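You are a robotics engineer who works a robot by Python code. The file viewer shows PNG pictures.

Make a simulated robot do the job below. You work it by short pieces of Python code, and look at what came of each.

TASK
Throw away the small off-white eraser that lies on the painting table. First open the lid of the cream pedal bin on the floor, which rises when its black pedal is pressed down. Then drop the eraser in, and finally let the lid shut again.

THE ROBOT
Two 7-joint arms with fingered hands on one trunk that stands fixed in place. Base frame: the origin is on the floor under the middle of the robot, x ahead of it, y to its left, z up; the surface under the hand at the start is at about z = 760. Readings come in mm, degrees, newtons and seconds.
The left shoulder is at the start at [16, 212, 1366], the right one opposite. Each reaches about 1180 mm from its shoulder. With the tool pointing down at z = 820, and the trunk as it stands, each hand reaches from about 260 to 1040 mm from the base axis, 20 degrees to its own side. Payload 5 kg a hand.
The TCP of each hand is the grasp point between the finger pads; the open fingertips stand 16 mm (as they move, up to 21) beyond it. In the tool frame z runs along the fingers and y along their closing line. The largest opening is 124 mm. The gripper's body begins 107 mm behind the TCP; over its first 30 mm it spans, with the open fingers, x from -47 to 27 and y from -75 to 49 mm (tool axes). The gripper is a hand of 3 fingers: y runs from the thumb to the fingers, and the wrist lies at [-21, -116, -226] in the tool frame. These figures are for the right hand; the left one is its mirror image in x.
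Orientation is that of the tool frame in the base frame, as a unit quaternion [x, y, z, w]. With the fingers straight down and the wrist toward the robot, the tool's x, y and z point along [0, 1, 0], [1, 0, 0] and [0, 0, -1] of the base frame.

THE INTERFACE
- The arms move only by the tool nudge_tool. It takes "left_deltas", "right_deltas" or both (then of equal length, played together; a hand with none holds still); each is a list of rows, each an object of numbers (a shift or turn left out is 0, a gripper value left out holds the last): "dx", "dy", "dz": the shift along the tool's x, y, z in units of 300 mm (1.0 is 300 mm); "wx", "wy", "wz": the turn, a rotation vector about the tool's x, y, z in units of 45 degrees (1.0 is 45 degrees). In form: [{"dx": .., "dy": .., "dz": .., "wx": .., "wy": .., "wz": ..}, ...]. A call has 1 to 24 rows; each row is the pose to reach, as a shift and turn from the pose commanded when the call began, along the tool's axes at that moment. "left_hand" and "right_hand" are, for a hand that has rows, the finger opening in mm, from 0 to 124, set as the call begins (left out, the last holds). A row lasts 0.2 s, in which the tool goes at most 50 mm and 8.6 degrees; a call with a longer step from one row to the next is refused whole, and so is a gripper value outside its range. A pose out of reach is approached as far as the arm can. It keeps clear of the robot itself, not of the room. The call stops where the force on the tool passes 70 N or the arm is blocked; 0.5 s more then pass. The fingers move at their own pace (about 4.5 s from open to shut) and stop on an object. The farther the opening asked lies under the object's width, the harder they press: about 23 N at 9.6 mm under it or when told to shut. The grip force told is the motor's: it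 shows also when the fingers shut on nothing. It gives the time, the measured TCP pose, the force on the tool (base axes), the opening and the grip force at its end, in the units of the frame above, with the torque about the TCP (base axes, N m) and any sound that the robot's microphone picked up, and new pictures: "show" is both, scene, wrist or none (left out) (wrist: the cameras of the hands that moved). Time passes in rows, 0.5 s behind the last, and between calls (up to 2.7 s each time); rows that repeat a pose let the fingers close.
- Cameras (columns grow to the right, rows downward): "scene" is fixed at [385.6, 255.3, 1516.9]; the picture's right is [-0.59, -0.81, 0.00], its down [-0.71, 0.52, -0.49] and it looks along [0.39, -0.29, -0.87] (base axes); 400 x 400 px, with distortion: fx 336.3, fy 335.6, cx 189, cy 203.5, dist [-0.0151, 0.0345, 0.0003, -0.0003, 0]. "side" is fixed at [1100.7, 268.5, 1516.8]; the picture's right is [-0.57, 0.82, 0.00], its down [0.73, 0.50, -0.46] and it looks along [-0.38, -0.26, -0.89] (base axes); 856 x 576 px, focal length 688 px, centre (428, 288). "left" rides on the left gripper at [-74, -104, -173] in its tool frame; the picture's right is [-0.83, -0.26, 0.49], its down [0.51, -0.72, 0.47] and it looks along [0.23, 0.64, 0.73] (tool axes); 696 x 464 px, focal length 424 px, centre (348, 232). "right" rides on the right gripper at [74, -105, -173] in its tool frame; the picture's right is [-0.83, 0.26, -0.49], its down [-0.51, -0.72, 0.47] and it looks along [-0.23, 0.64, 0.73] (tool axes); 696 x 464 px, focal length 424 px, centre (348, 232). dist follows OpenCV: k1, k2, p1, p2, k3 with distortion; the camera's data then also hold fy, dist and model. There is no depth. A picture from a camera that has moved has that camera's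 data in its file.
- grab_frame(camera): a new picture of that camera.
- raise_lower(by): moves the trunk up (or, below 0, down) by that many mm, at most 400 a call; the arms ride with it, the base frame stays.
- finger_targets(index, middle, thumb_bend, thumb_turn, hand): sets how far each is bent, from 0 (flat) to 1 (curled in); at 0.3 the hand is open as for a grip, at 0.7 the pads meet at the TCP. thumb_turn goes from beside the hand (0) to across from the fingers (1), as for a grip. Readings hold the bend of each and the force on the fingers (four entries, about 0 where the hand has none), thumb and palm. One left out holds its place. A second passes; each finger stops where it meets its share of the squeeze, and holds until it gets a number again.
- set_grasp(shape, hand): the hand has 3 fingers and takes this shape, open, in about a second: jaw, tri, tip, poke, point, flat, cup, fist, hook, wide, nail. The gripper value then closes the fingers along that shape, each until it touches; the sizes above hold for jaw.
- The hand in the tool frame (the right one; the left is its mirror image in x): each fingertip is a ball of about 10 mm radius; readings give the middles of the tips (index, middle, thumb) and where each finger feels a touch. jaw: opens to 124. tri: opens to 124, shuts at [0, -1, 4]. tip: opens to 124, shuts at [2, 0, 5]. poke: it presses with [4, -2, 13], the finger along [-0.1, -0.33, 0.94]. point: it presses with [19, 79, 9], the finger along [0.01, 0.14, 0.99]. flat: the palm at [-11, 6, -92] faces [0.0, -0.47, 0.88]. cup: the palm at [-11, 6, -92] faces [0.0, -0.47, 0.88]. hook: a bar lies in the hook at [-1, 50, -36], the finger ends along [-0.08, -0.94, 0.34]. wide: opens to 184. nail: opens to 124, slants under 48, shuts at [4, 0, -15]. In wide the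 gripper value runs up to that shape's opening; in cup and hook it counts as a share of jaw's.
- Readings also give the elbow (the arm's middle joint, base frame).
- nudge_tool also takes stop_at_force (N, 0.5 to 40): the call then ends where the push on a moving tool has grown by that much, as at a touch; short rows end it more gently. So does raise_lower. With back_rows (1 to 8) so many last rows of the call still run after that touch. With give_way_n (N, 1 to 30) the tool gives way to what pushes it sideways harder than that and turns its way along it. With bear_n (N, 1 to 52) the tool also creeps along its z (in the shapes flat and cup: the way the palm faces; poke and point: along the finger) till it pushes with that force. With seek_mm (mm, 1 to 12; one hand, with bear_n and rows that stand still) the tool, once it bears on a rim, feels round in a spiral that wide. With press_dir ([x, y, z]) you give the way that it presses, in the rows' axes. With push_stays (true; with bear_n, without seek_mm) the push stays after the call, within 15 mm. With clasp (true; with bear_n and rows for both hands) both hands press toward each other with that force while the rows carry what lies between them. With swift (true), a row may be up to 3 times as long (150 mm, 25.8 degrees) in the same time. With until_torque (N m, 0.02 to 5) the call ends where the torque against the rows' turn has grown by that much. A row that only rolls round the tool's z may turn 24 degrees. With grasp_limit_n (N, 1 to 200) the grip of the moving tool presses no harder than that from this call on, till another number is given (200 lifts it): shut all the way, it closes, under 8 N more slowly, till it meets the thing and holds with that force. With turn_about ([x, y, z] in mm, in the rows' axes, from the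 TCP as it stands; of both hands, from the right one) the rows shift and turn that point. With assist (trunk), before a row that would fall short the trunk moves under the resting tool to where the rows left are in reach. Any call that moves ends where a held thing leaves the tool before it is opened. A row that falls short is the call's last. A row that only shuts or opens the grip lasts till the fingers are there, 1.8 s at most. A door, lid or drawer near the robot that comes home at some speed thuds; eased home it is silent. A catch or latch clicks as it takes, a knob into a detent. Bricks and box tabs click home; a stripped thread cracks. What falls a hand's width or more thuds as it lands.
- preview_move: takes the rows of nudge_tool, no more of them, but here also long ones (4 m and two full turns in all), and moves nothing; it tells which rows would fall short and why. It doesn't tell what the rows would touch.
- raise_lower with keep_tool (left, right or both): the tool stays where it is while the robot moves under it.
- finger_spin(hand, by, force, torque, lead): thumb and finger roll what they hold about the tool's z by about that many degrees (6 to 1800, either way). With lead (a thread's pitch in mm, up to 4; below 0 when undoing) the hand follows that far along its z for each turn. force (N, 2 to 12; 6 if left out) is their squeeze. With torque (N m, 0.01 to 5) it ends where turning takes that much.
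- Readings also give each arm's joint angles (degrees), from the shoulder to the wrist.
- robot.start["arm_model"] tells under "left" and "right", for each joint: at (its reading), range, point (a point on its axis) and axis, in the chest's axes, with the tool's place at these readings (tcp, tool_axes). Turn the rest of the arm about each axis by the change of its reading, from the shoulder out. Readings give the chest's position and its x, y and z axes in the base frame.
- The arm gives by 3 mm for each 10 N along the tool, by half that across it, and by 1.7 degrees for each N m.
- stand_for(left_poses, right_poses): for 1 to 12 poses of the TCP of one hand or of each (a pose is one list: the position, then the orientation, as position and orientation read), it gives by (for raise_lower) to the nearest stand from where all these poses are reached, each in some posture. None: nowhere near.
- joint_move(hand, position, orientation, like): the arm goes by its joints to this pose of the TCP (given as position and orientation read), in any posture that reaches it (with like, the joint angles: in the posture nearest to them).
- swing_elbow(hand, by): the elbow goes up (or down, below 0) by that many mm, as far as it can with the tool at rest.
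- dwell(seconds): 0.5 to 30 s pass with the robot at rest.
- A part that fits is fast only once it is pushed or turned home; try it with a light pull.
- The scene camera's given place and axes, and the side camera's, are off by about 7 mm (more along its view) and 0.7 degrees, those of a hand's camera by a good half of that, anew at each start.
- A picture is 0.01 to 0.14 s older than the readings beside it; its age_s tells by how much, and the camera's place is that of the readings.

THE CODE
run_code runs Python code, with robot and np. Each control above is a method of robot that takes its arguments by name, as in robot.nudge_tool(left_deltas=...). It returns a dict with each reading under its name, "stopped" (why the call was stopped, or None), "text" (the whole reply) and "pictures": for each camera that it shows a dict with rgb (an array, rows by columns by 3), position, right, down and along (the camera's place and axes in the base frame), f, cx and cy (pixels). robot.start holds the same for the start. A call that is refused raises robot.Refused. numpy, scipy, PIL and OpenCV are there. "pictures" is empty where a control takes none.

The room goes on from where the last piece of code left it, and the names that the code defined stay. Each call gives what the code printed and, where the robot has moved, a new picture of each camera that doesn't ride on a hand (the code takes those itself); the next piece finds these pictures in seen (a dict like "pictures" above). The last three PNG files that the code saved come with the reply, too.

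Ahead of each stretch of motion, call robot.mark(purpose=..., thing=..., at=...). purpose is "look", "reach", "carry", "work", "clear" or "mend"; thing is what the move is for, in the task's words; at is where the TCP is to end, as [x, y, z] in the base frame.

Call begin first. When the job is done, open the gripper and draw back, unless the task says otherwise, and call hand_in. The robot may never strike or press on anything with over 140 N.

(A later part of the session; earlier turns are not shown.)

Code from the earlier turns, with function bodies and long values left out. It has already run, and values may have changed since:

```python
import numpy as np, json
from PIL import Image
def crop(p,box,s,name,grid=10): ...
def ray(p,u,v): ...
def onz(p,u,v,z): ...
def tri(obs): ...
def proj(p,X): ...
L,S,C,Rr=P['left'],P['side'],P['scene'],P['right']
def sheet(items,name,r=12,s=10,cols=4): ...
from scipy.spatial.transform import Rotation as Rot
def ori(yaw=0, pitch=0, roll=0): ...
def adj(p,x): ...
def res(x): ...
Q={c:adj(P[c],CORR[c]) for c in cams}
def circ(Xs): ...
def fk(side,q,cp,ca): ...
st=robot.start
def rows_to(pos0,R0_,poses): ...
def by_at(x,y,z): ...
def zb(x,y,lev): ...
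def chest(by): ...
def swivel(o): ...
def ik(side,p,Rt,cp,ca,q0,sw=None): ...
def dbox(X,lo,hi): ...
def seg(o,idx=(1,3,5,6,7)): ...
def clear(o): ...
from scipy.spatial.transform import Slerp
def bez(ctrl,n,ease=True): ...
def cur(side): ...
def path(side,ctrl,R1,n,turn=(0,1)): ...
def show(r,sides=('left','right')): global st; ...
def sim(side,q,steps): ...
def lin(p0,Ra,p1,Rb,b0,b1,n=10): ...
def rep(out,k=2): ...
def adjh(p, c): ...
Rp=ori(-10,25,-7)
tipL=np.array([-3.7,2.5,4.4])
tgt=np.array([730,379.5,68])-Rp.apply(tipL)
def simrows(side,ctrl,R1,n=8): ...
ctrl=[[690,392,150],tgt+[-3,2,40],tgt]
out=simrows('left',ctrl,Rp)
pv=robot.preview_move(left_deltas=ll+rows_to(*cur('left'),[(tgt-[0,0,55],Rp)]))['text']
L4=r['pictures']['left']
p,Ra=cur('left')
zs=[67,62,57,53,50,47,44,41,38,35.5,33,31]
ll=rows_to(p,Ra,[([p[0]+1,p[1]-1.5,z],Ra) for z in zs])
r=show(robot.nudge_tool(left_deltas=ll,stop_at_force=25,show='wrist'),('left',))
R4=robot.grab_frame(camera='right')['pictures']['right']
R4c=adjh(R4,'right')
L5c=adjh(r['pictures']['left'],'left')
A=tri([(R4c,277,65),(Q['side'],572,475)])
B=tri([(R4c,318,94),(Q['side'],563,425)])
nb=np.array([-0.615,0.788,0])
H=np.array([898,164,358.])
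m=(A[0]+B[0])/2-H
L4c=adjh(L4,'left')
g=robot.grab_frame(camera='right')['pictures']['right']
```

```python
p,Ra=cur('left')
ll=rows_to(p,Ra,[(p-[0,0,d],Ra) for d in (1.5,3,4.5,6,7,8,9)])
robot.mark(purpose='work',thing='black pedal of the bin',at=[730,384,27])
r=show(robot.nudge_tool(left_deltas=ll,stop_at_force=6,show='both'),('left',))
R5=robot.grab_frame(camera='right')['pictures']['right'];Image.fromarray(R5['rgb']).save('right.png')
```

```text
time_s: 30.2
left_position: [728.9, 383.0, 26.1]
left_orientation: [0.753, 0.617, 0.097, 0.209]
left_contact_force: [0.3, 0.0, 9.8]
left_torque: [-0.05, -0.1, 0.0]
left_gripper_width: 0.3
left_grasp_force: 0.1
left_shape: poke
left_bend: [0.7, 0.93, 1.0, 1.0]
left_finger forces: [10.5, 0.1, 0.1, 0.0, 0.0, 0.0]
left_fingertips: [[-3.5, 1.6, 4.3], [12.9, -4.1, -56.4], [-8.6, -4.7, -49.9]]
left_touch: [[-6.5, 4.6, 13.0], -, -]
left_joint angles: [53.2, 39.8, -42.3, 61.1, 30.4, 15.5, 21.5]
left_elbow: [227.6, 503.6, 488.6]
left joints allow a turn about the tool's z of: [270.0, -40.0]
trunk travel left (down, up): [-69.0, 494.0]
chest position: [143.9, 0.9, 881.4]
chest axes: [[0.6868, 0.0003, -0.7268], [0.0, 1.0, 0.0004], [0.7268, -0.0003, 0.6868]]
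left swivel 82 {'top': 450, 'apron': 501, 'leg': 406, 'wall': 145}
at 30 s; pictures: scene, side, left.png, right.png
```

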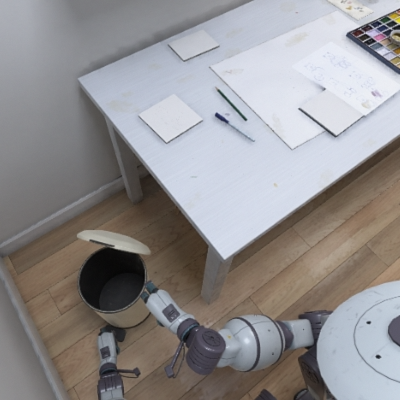

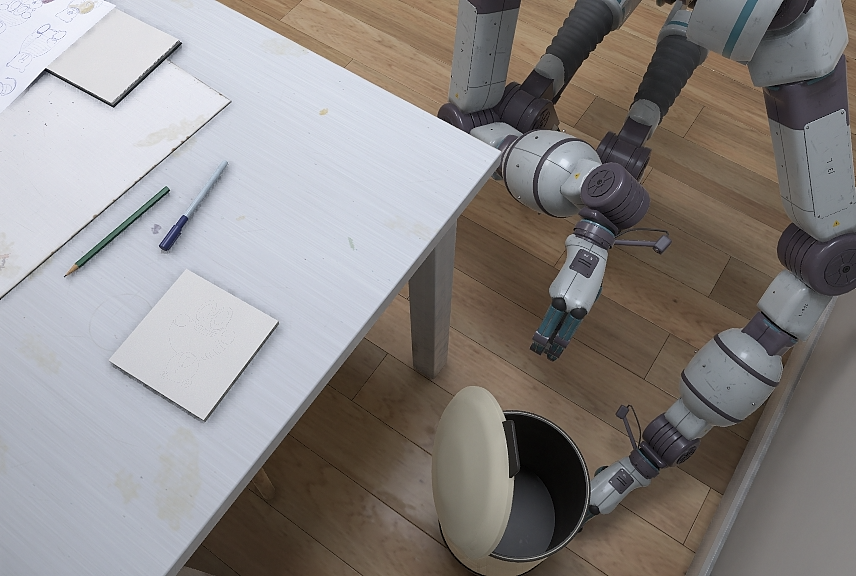

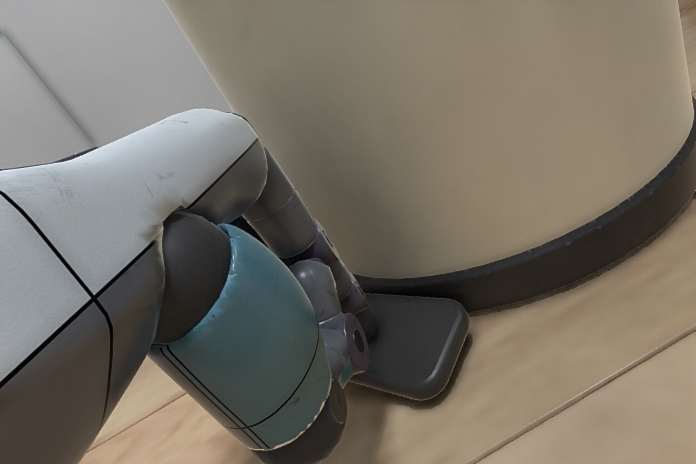

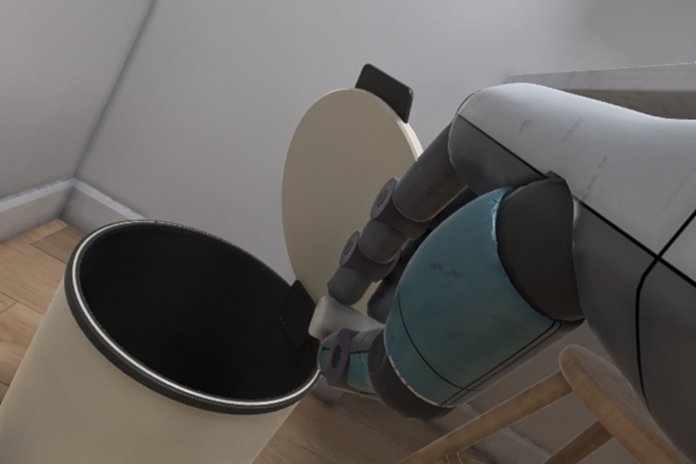

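```python
Rd=ori(0,33);ctrl=[[730,262,480],[795,276,445],[808,274,398]]
out=simrows('right',ctrl,Rd)
rr=path('right',ctrl,Rd,12)
pv=robot.preview_move(right_deltas=rr)['text'];print(pv)
if min(min(clear(o).values()) for _,_,o in out)>115 and pv.startswith('every'):
    robot.mark(purpose='carry',thing='small off-white eraser',at=[808,274,398])
    r=show(robot.nudge_tool(right_deltas=rr,show='both'))
```

```text
0 e 0.0 sw -12 [ 60.  -1. -60. 116. -45. -81.  50.] el [ 282. -173.  405.] wr [446. 181. 615.] {'top': 216, 'apron': 218, 'leg': 209, 'wall': 431}
   1 e 0.0 sw -13 [ 61.  -2. -59. 112. -45. -79.  51.] el [ 296. -159.  410.] wr [468. 197. 610.] {'top': 220, 'apron': 215, 'leg': 198, 'wall': 417}
   2 e 0.0 sw -13 [ 63.  -4. -58. 108. -45. -78.  52.] el [ 309. -147.  416.] wr [491. 212. 603.] {'top': 222, 'apron': 210, 'leg': 186, 'wall': 404}
   3 e 0.0 sw -14 [ 65.  -5. -57. 104. -44. -76.  54.] el [ 322. -136.  422.] wr [514. 225. 594.] {'top': 225, 'apron': 206, 'leg': 175, 'wall': 393}
   4 e 0.0 sw -14 [ 66.  -6. -57.  99. -44. -74.  55.] el [ 334. -127.  429.] wr [537. 236. 583.] {'top': 229, 'apron': 203, 'leg': 165, 'wall': 383}
   5 e 0.0 sw -15 [ 67.  -7. -56.  95. -44. -72.  58.] el [ 344. -120.  434.] wr [558. 244. 568.] {'top': 236, 'apron': 202, 'leg': 155, 'wall': 376}
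   6 e 0.0 sw -15 [ 68.  -8. -56.  90. -45. -70.  60.] el [ 351. -115.  438.] wr [576. 250. 548.] {'top': 244, 'apron': 204, 'leg': 147, 'wall': 372}
   7 e 0.0 sw -16 [ 69.  -8. -55.  87. -46. -68.  63.] el [ 354. -114.  440.] wr [588. 253. 524.] {'top': 256, 'apron': 210, 'leg': 142, 'wall': 371}
every row is in reach
right fingertips at the last pose, as now bent (base frame): [[823.0, 280.0, 401.0], [825.0, 256.0, 402.0], [794.0, 272.0, 384.0]]
time_s: 33.7
left_position: [726.8, 383.9, 25.1]
left_orientation: [0.753, 0.616, 0.096, 0.208]
left_contact_force: [-4.9, 0.6, 10.9]
left_torque: [-0.12, -0.08, -0.04]
left_gripper_width: 0.3
left_grasp_force: 0.1
left_shape: poke
left_bend: [0.7, 0.93, 1.0, 1.0]
left_finger forces: [11.7, 0.1, 0.0, 0.1, 0.0, 0.0]
left_fingertips: [[-3.8, 2.5, 5.3], [12.9, -4.1, -56.4], [-9.1, -3.6, -49.9]]
left_touch: [[-6.1, 5.9, 13.9], -, -]
left_joint angles: [53.1, 39.9, -42.4, 61.2, 30.4, 15.5, 21.5]
left_elbow: [225.8, 503.3, 490.4]
right_position: [810.1, 273.5, 399.1]
right_orientation: [0.677, 0.678, 0.2, 0.203]
right_contact_force: [0.2, 0.7, 0.4]
right_torque: [-0.02, 0.03, -0.01]
right_gripper_width: 14.3
right_grasp_force: 12.1
right_shape: jaw
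right_bend: [0.67, 0.67, 0.63, 1.0]
right_finger forces: [8.6, 2.9, 0.1, 0.0, 11.0, 0.0]
right_fingertips: [[8.1, 13.5, 4.9], [-16.6, 15.7, 4.6], [0.6, -20.9, 2.4]]
right_touch: [[8.5, 5.9, 6.0], [-17.2, 7.2, 6.5], [0.8, -14.2, 6.3]]
right_joint angles: [83.4, -1.2, -72.8, 86.3, -32.8, -78.6, 76.6]
right_elbow: [452.2, -167.2, 489.7]
right joints allow a turn about the tool's z of: [90.0, -270.0]
trunk travel left (down, up): [-69.0, 494.0]
chest position: [143.8, 0.8, 881.6]
chest axes: [[0.687, 0.0004, -0.7267], [0.0, 1.0, 0.0005], [0.7267, -0.0003, 0.687]]
left swivel 83 {'top': 451, 'apron': 501, 'leg': 406, 'wall': 144}
right swivel -40 {'top': 221, 'apron': 156, 'leg': 79, 'wall': 371}
at 34 s; pictures: scene, side, right.png
```

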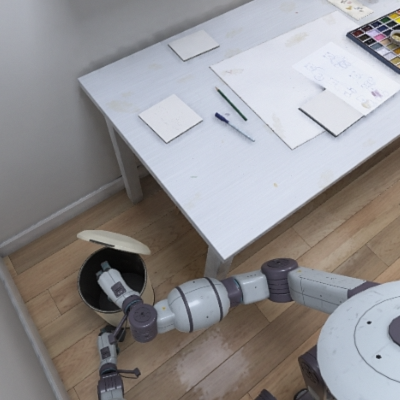

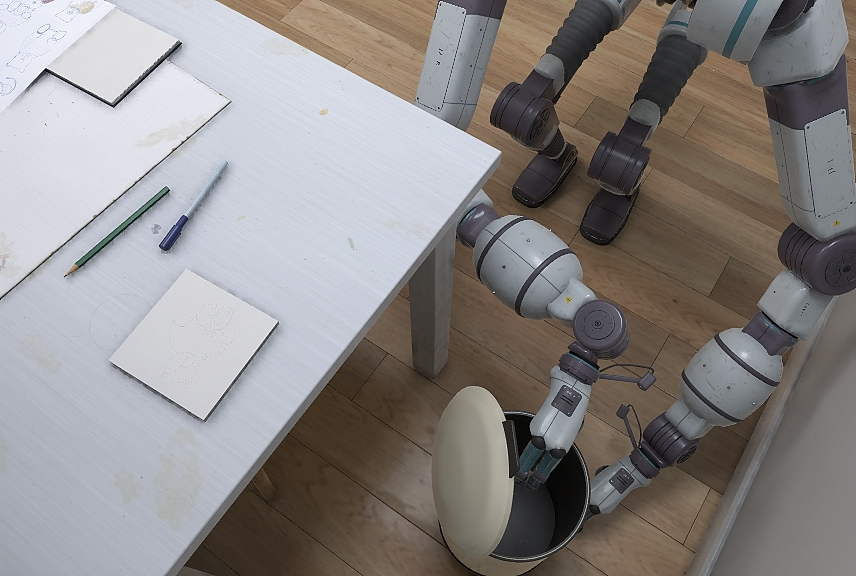

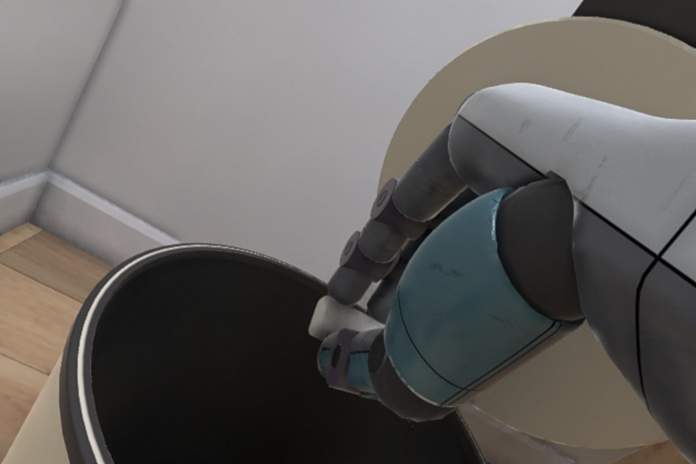

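```python
robot.mark(purpose='clear',thing='small off-white eraser',at=[810,274,399])
r=show(robot.nudge_tool(right_deltas=[{}],right_hand=55,show='both'),('right',))
crop(r['pictures']['side'],(420,376,630,576),5,'a.png')
crop(r['pictures']['scene'],(60,220,170,340),8,'c.png')
```

```text
time_s: 35.5
right_position: [810.0, 273.5, 399.2]
right_orientation: [0.677, 0.678, 0.2, 0.203]
right_contact_force: [-0.4, 1.0, 0.4]
right_mean force: [-0.18, 0.03, 0.0]
right_torque: [-0.01, 0.0, -0.02]
right_gripper_width: 53.7
right_grasp_force: 0.0
right_shape: jaw
right_bend: [0.52, 0.53, 0.52, 1.0]
right_finger forces: [0.0, 0.0, 0.1, 0.0, 0.0, 0.0]
right_fingertips: [[8.8, 36.9, 4.4], [-16.0, 36.5, 4.3], [-0.2, -39.0, 3.5]]
right_joint angles: [83.4, -1.2, -72.8, 86.3, -32.8, -78.6, 76.6]
right_elbow: [452.2, -167.2, 489.7]
right joints allow a turn about the tool's z of: [90.0, -270.0]
trunk travel left (down, up): [-69.0, 494.0]
chest position: [143.8, 0.8, 881.6]
chest axes: [[0.687, 0.0004, -0.7266], [0.0, 1.0, 0.0005], [0.7266, -0.0003, 0.687]]
heard: thud
right swivel -40 {'top': 221, 'apron': 156, 'leg': 79, 'wall': 371}
Traceback (most recent call last):
  File "code24", line 3, in <module>
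    crop(r['pictures']['side'],(420,376,630,576),5,'a.png')
         ~~~~~~~~~~~~~^^^^^^^^
KeyError: 'side'
at 36 s; pictures: scene, side, right.png
```

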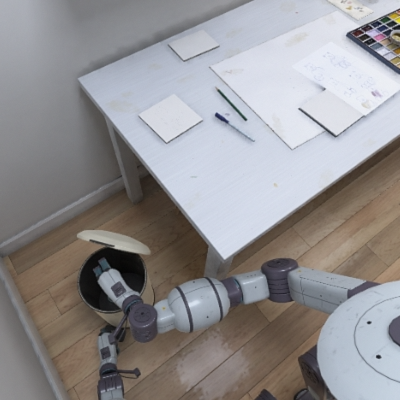

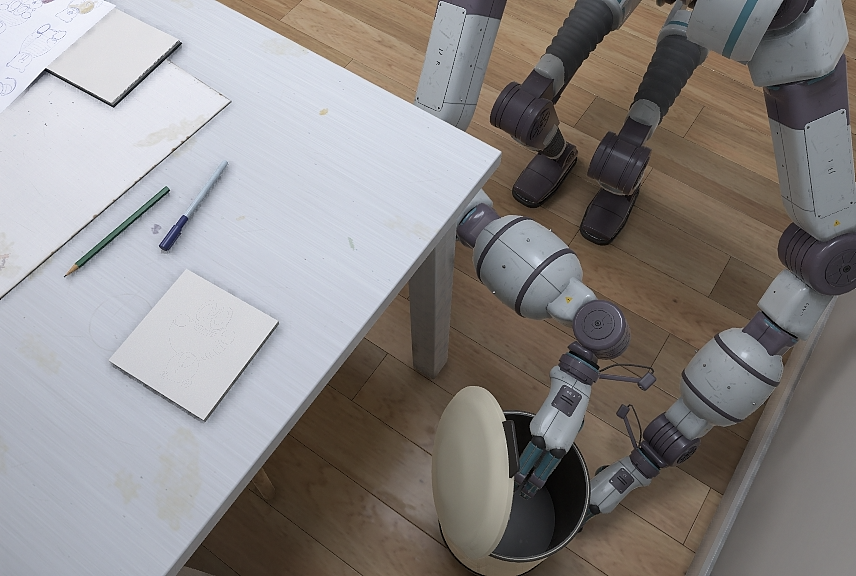

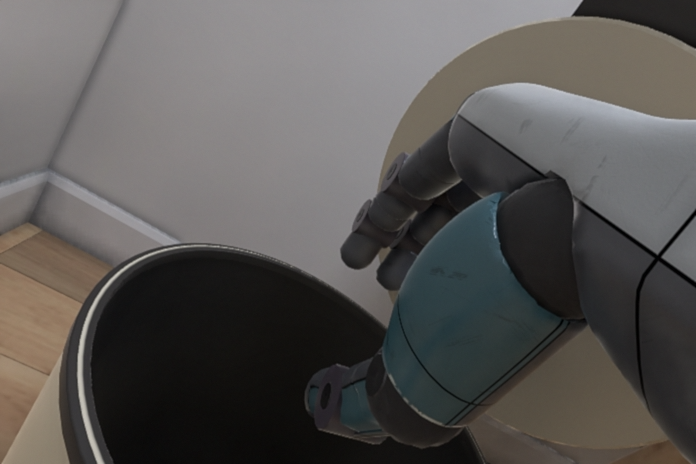

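```python
p0,Ra=cur('right')
ctrl=[[770,282,440],[700,282,455],[610,262,455]]
X,u=bez([p0]+ctrl,6,False)
for sw in(-25,-40,-50,-60):
    print(sw)
    for x in X:
        q,e,o=ik('right',x,Ra,st['chest position'],st['chest axes'],np.array(st['right_joint angles']),sw);print('  ',x.round(0),q.round(0),o[3].round(0),clear(o))
print(robot.preview_move(right_deltas=path('right',ctrl,Ra,10))['text'])
```

```text
-25
   [782. 278. 421.] [ 74.  -5. -63.  91. -41. -76.  66.] [ 388. -140.  452.] {'top': 238, 'apron': 192, 'leg': 130, 'wall': 367}
   [750. 279. 436.] [ 73.  -4. -66.  96. -41. -80.  65.] [ 381. -144.  448.] {'top': 237, 'apron': 199, 'leg': 147, 'wall': 366}
   [715. 278. 446.] [ 72.  -3. -68. 100. -42. -84.  65.] [ 373. -149.  443.] {'top': 242, 'apron': 211, 'leg': 164, 'wall': 367}
   [680. 274. 451.] [ 71.  -2. -71. 104. -44. -88.  65.] [ 364. -156.  437.] {'top': 250, 'apron': 225, 'leg': 183, 'wall': 371}
   [645. 269. 454.] [ 70.  -1. -74. 107. -45. -91.  65.] [ 355. -164.  432.] {'top': 262, 'apron': 241, 'leg': 202, 'wall': 376}
   [610. 262. 455.] [ 69.  -0. -77. 111. -46. -95.  65.] [ 347. -173.  428.] {'top': 276, 'apron': 259, 'leg': 221, 'wall': 383}
-40
   [782. 278. 421.] [ 83.  -1. -74.  91. -33. -83.  75.] [ 451. -169.  490.] {'top': 213, 'apron': 154, 'leg': 91, 'wall': 367}
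   [750. 279. 436.] [ 83.  -1. -76.  96. -33. -87.  74.] [ 448. -171.  487.] {'top': 210, 'apron': 159, 'leg': 105, 'wall': 366}
   [715. 278. 446.] [ 82.  -0. -78. 100. -33. -92.  74.] [ 444. -174.  484.] {'top': 213, 'apron': 169, 'leg': 121, 'wall': 367}
   [680. 274. 451.] [ 82.   0. -80. 104. -34. -96.  74.] [ 439. -178.  480.] {'top': 221, 'apron': 182, 'leg': 138, 'wall': 371}
   [645. 269. 454.] [ 81.   1. -83. 107. -36. -99.  75.] [ 433. -182.  475.] {'top': 231, 'apron': 196, 'leg': 154, 'wall': 376}
   [610. 262. 455.] [  81.    1.  -86.  111.  -37. -103.   75.] [ 428. -187.  471.] {'top': 244, 'apron': 212, 'leg': 166, 'wall': 383}
-50
   [782. 278. 421.] [ 90.   1. -81.  91. -26. -87.  82.] [ 491. -180.  523.] {'top': 185, 'apron': 126, 'leg': 67, 'wall': 367}
   [750. 279. 436.] [ 90.   1. -83.  96. -26. -91.  81.] [ 490. -181.  522.] {'top': 186, 'apron': 129, 'leg': 80, 'wall': 366}
   [715. 278. 446.] [ 90.   1. -85. 100. -27. -96.  81.] [ 487. -183.  520.] {'top': 188, 'apron': 137, 'leg': 95, 'wall': 367}
   [680. 274. 451.] [  89.    1.  -87.  104.  -28. -100.   81.] [ 484. -185.  517.] {'top': 192, 'apron': 149, 'leg': 107, 'wall': 371}
   [645. 269. 454.] [  89.    1.  -90.  107.  -29. -104.   82.] [ 481. -186.  513.] {'top': 196, 'apron': 161, 'leg': 117, 'wall': 376}
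   [610. 262. 455.] [  89.    2.  -92.  111.  -30. -108.   82.] [ 477. -187.  510.] {'top': 200, 'apron': 168, 'leg': 128, 'wall': 383}
-60
   [782. 278. 421.] [ 97.   1. -89.  91. -20. -89.  88.] [ 526. -185.  561.] {'top': 142, 'apron': 96, 'leg': 45, 'wall': 367}
   [750. 279. 436.] [ 97.   1. -90.  96. -20. -94.  88.] [ 527. -185.  562.] {'top': 141, 'apron': 97, 'leg': 57, 'wall': 366}
   [715. 278. 446.] [ 97.   1. -92. 100. -20. -99.  88.] [ 526. -185.  561.] {'top': 142, 'apron': 98, 'leg': 66, 'wall': 367}
   [680. 274. 451.] [  97.    1.  -94.  104.  -20. -103.   89.] [ 525. -185.  559.] {'top': 144, 'apron': 101, 'leg': 75, 'wall': 371}
   [645. 269. 454.] [  97.    1.  -96.  107.  -21. -107.   90.] [ 523. -183.  557.] {'top': 147, 'apron': 104, 'leg': 84, 'wall': 376}
   [610. 262. 455.] [  96.    1.  -99.  111.  -22. -112.   91.] [ 520. -181.  554.] {'top': 150, 'apron': 108, 'leg': 92, 'wall': 383}
every row is in reach
right fingertips at the last pose, as now bent (base frame): [[643.0, 271.0, 470.0], [643.0, 246.0, 470.0], [579.0, 262.0, 429.0]]
at 36 s; pictures: scene, side
```

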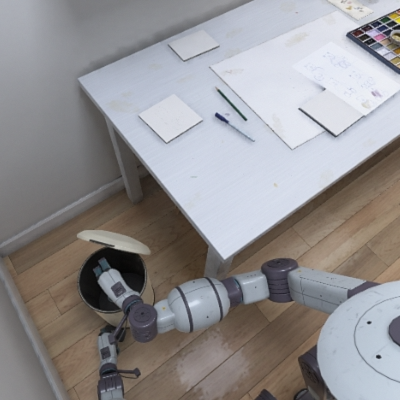

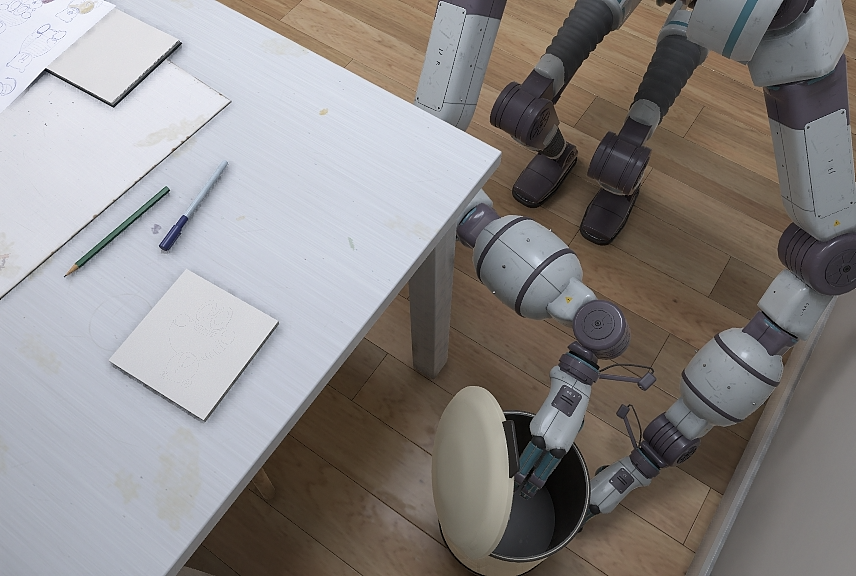

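```python
ctrl=[[772,280,440],[700,278,458],[620,250,458]]
rr=path('right',ctrl,ori(0,40),10)
pv=robot.preview_move(right_deltas=rr)['text'];print(pv)
assert pv.startswith('every')
robot.mark(purpose='clear',thing='lid of the pedal bin',at=[620,250,458])
r=show(robot.nudge_tool(right_deltas=rr),('right',))
Sg=robot.grab_frame(camera='side')['pictures']['side'];Cg=robot.grab_frame(camera='scene')['pictures']['scene']
crop(Sg,(420,376,630,576),5,'a.png')
crop(Cg,(60,220,170,340),8,'c.png')
Image.fromarray(robot.grab_frame(camera='right')['pictures']['right']['rgb']).save('right.png')
```

```text
every row is in reach
right fingertips at the last pose, as now bent (base frame): [[651.0, 259.0, 477.0], [651.0, 234.0, 477.0], [592.0, 250.0, 429.0]]
time_s: 38.1
right_position: [618.0, 250.8, 456.0]
right_orientation: [0.665, 0.664, 0.241, 0.242]
right_contact_force: [-0.1, -0.8, 0.3]
right_torque: [-0.02, -0.02, -0.01]
right_gripper_width: 53.7
right_grasp_force: 0.1
right_shape: jaw
right_bend: [0.52, 0.52, 0.52, 1.0]
right_finger forces: [0.1, 0.0, 0.0, 0.0, 0.0, 0.0]
right_fingertips: [[8.8, 36.9, 4.4], [-16.0, 36.5, 4.3], [-0.1, -37.9, 4.1]]
right_joint angles: [75.0, 2.8, -83.6, 110.1, -48.3, -96.9, 72.8]
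right_elbow: [387.4, -200.8, 448.2]
right joints allow a turn about the tool's z of: [40.0, -280.0]
trunk travel left (down, up): [-69.0, 494.0]
chest position: [143.7, 0.8, 881.9]
chest axes: [[0.6872, 0.0003, -0.7265], [0.0, 1.0, 0.0004], [0.7265, -0.0003, 0.6872]]
right swivel -34 {'top': 272, 'apron': 243, 'leg': 197, 'wall': 393}
at 38 s; pictures: scene, side, a.png, c.png, right.png
```

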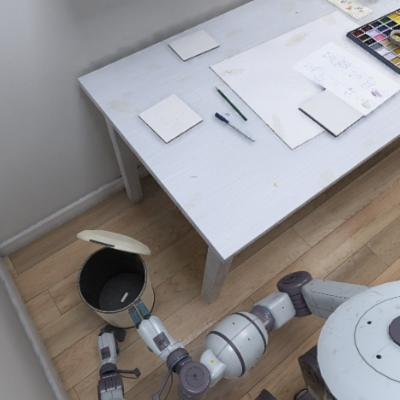

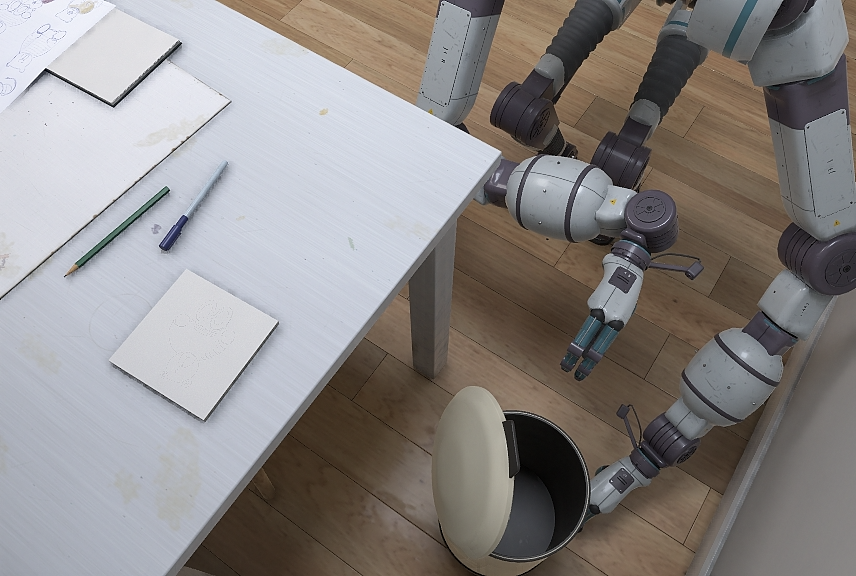

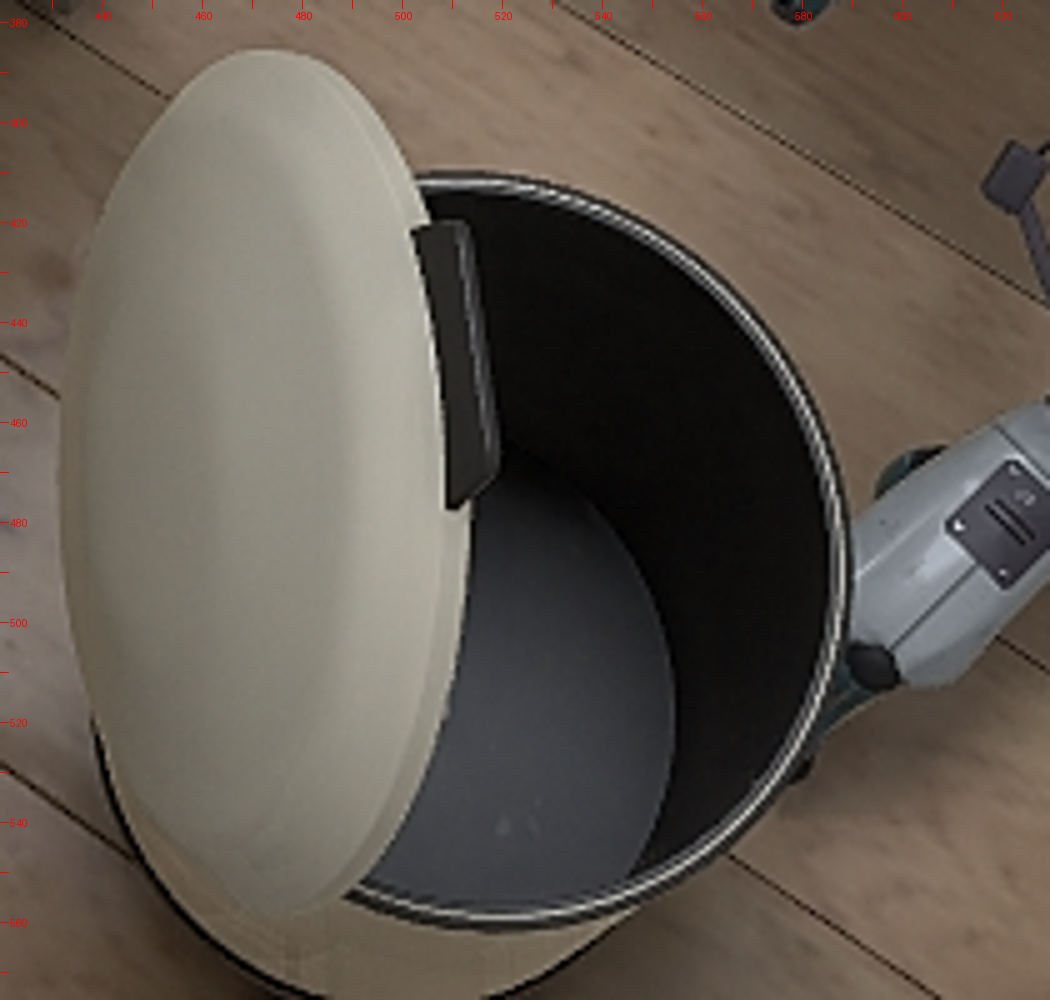

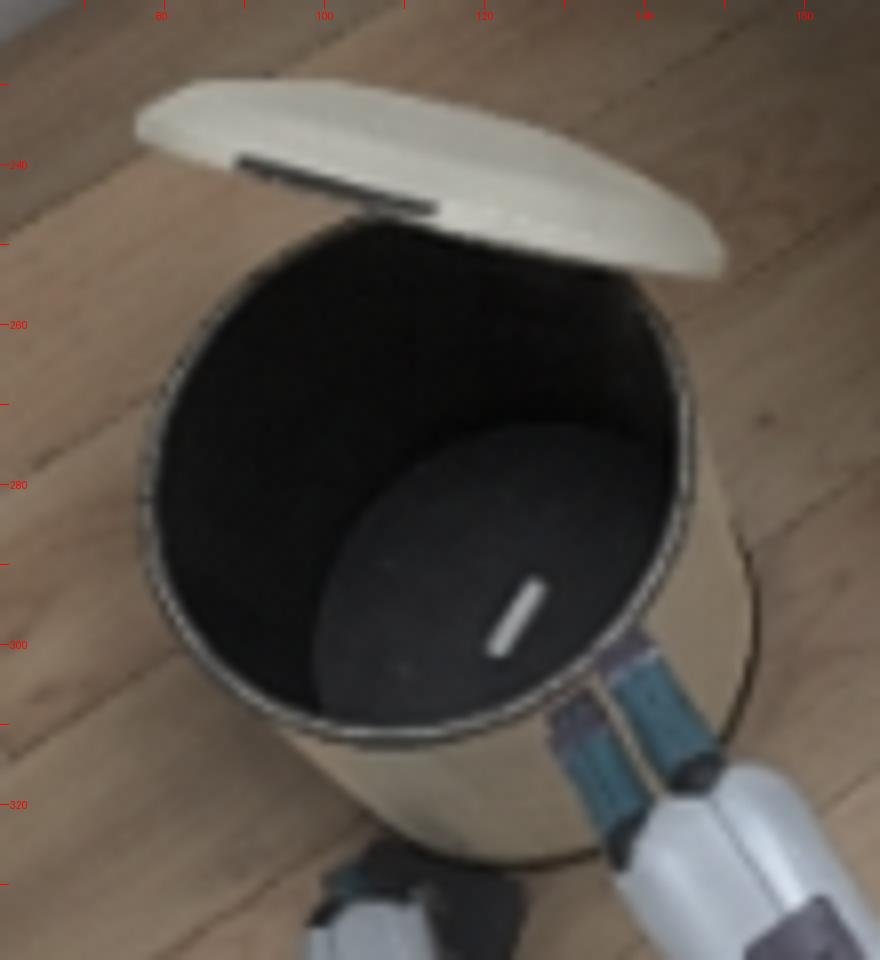

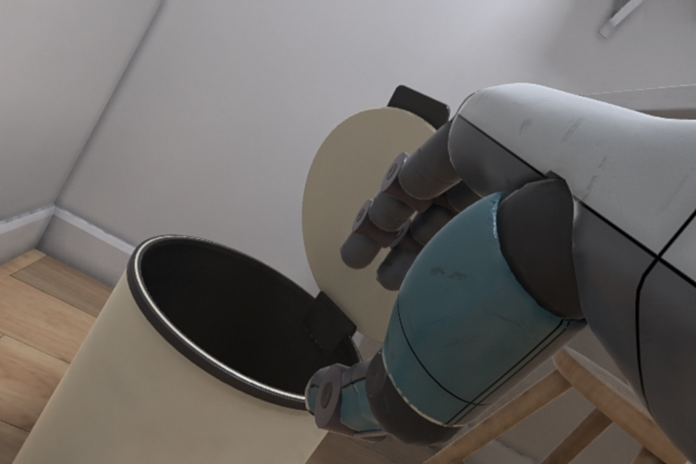

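```python
p,Ra=cur('left')
ds=[2,5,8,11,14,17,20,22.5,25,27,29,31,33,36,42]
ll=rows_to(p,Ra,[(p+[0,0,d],Ra) for d in ds])
robot.mark(purpose='work',thing='black pedal of the bin',at=[727,384,65])
r=show(robot.nudge_tool(left_deltas=ll,show='wrist'),('left',))
Image.fromarray(robot.grab_frame(camera='right')['pictures']['right']['rgb']).save('right.png')
```

```text
time_s: 41.6
left_position: [726.2, 384.1, 62.0]
left_orientation: [0.754, 0.618, 0.094, 0.202]
left_contact_force: [0.3, 0.7, 0.2]
left_torque: [-0.03, -0.01, 0.02]
left_gripper_width: 0.3
left_grasp_force: 0.0
left_shape: poke
left_bend: [0.7, 0.93, 1.0, 1.0]
left_finger forces: [0.0, 0.1, 0.0, 0.1, 0.0, 0.0]
left_fingertips: [[-3.3, 3.3, 5.1], [12.9, -4.1, -56.4], [-9.1, -3.6, -49.9]]
left_joint angles: [49.6, 42.4, -37.5, 69.4, 31.2, 10.0, 19.7]
left_elbow: [207.9, 520.5, 501.4]
left joints allow a turn about the tool's z of: [270.0, -40.0]
trunk travel left (down, up): [-69.0, 494.0]
chest position: [144.4, -0.7, 882.2]
chest axes: [[0.6866, 0.0, -0.727], [0.0, 1.0, 0.0], [0.727, 0.0, 0.6866]]
heard: thud
left swivel 80 {'top': 450, 'apron': 501, 'leg': 405, 'wall': 128}
at 42 s; pictures: scene, side, left.png, right.png
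```

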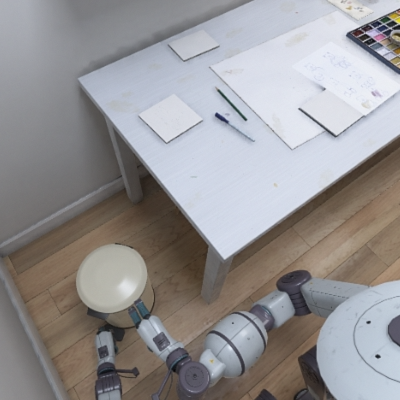

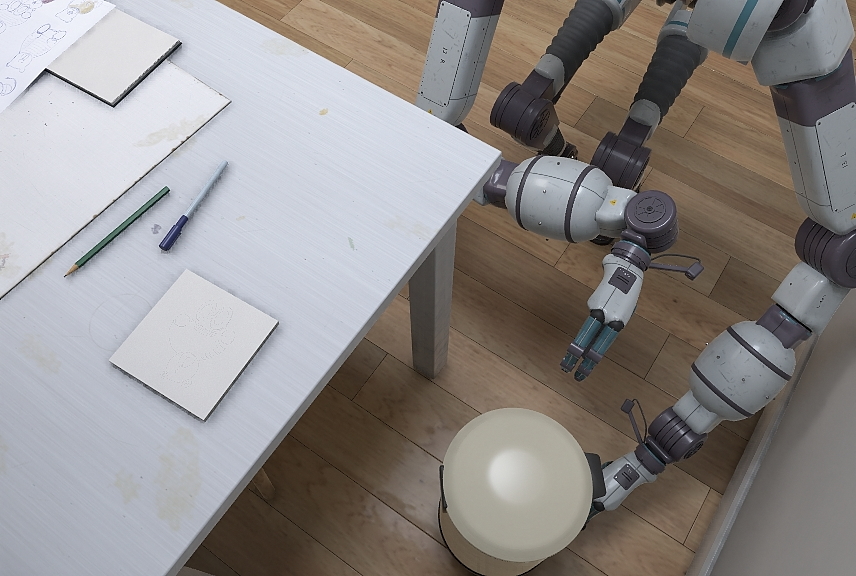

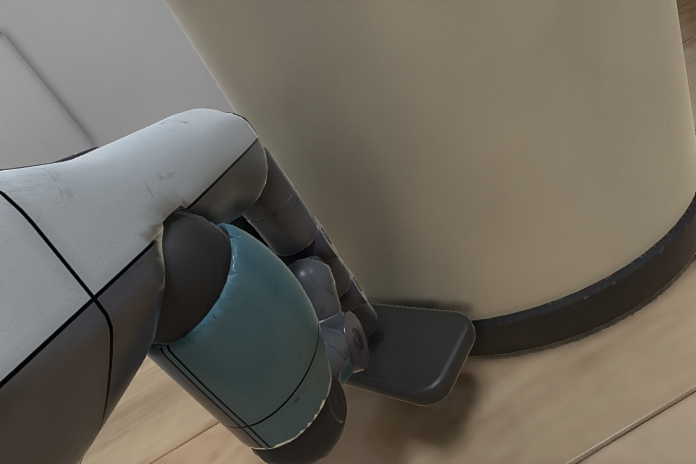

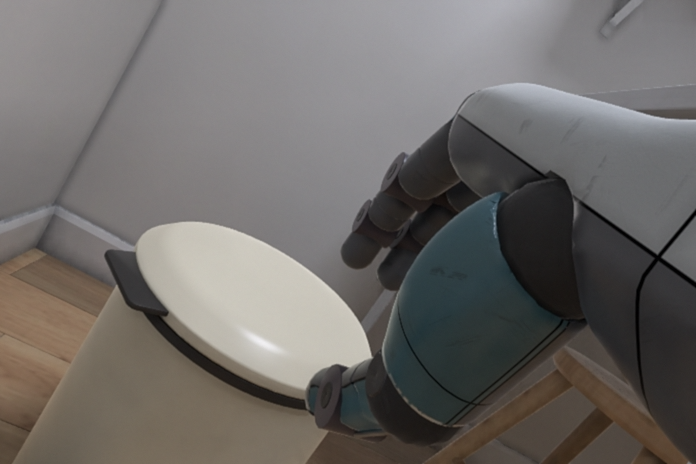

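```python
ctrl=[[720,386,105],[685,392,150],[600,400,180]]
ll=path('left',ctrl,ori(-5,22),10)
pv=robot.preview_move(left_deltas=ll)['text'];print(pv);assert pv.startswith('every')
robot.mark(purpose='clear',thing='black pedal of the bin',at=[600,400,180])
r=show(robot.nudge_tool(left_deltas=ll),('left',))
r=show(robot.set_grasp(shape='jaw',hand='left'))
Sg=robot.grab_frame(camera='side')['pictures']['side']
Image.fromarray(np.vstack([np.hstack([S['rgb'][390:,420:630],Sg['rgb'][390:,420:630]])])).resize((1260,558),Image.BICUBIC).save('a.png')
Image.fromarray(np.clip(np.abs(S['rgb'].astype(int)-Sg['rgb'])*3,0,255).astype('uint8')).save('b.png')
```

```text
every row is in reach
left fingertips at the last pose, as now bent (base frame): [[605.0, 396.0, 176.0], [577.0, 416.0, 230.0], [577.0, 394.0, 224.0]]
time_s: 44.0
left_position: [599.6, 400.2, 177.6]
left_orientation: [0.726, 0.661, 0.127, 0.142]
left_contact_force: [-0.6, -0.4, -0.5]
left_torque: [0.02, 0.01, 0.0]
left_gripper_width: 0.3
left_grasp_force: 0.1
left_shape: poke
left_bend: [0.71, 0.93, 1.0, 1.0]
left_finger forces: [0.1, 0.0, 0.0, 0.1, 0.0, 0.0]
left_fingertips: [[-4.4, 0.7, 3.7], [12.9, -4.1, -56.4], [-9.1, -3.6, -49.9]]
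left_joint angles: [17.8, 34.6, -0.4, 103.9, 20.7, -13.9, 12.0]
left_elbow: [-0.6, 482.9, 503.5]
left joints allow a turn about the tool's z of: [270.0, -30.0]
trunk travel left (down, up): [-69.0, 494.0]
chest position: [144.3, -0.6, 882.3]
chest axes: [[0.6867, 0.0, -0.727], [0.0, 1.0, -0.0001], [0.727, 0.0001, 0.6867]]
left swivel 65 {'top': 450, 'apron': 501, 'leg': 414, 'wall': 162}
time_s: 44.9
left_position: [599.9, 400.3, 177.4]
left_orientation: [0.726, 0.661, 0.127, 0.142]
left_contact_force: [1.0, -0.2, 0.6]
left_torque: [-0.01, 0.03, -0.02]
left_gripper_width: 115.2
left_grasp_force: 0.2
left_shape: jaw
left_bend: [0.31, 0.32, 0.34, 0.98]
left_finger forces: [0.1, 0.0, 0.0, 0.0, 0.0, 0.0]
left_fingertips: [[-7.9, 69.0, 5.4], [15.0, 68.1, 4.3], [-0.7, -67.9, 2.7]]
left_joint angles: [17.9, 34.6, -0.5, 103.9, 20.7, -13.9, 12.0]
left_elbow: [-0.6, 482.9, 503.5]
right_position: [619.3, 251.1, 454.5]
right_orientation: [0.665, 0.664, 0.239, 0.242]
right_contact_force: [0.0, 0.9, 0.0]
right_torque: [-0.03, -0.02, 0.03]
right_gripper_width: 53.7
right_grasp_force: 0.1
right_shape: jaw
right_bend: [0.52, 0.52, 0.52, 1.0]
right_finger forces: [0.1, 0.1, 0.1, 0.1, 0.0, 0.0]
right_fingertips: [[8.8, 36.9, 4.4], [-16.0, 36.5, 4.3], [-0.1, -37.9, 4.1]]
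right_joint angles: [75.4, 2.9, -83.9, 110.0, -47.9, -97.2, 73.2]
right_elbow: [394.0, -199.2, 449.0]
trunk travel left (down, up): [-69.0, 494.0]
chest position: [144.3, -0.7, 882.3]
chest axes: [[0.6867, 0.0, -0.727], [0.0, 1.0, 0.0], [0.727, 0.0, 0.6867]]
left swivel 65 {'top': 450, 'apron': 501, 'leg': 413, 'wall': 163}
right swivel -35 {'top': 270, 'apron': 241, 'leg': 195, 'wall': 395}
at 45 s; pictures: scene, side, a.png, b.png
```

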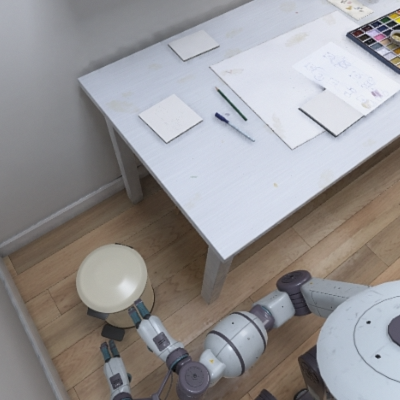

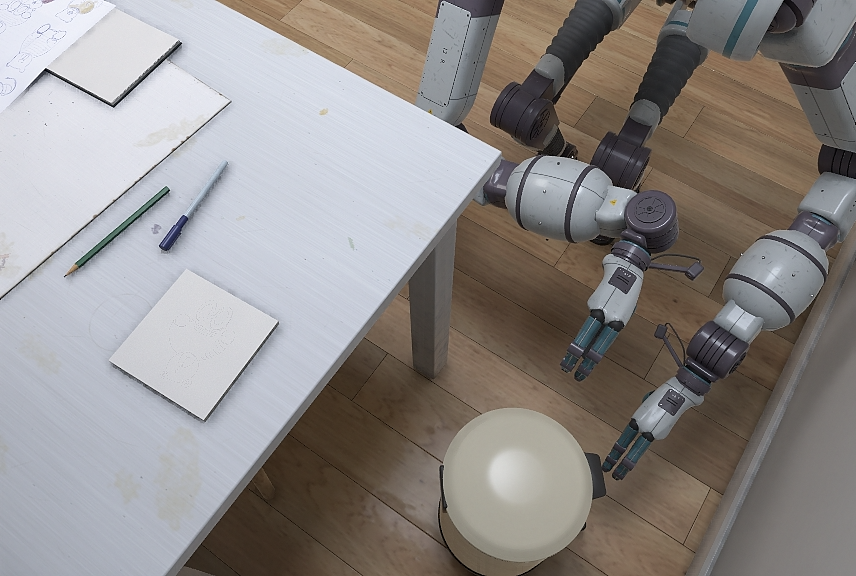

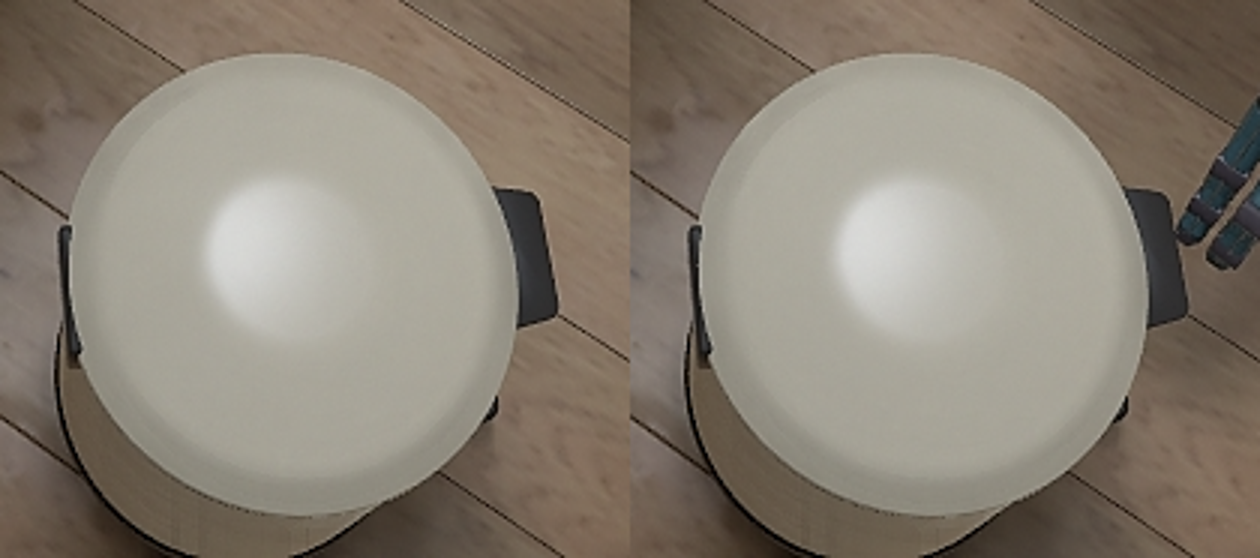

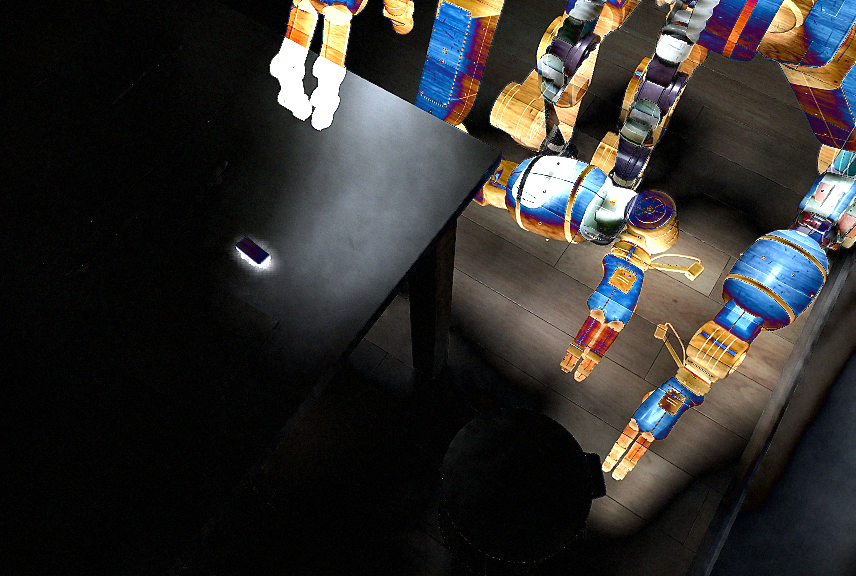

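Request:
hand_in()

```text
Handed in.
```

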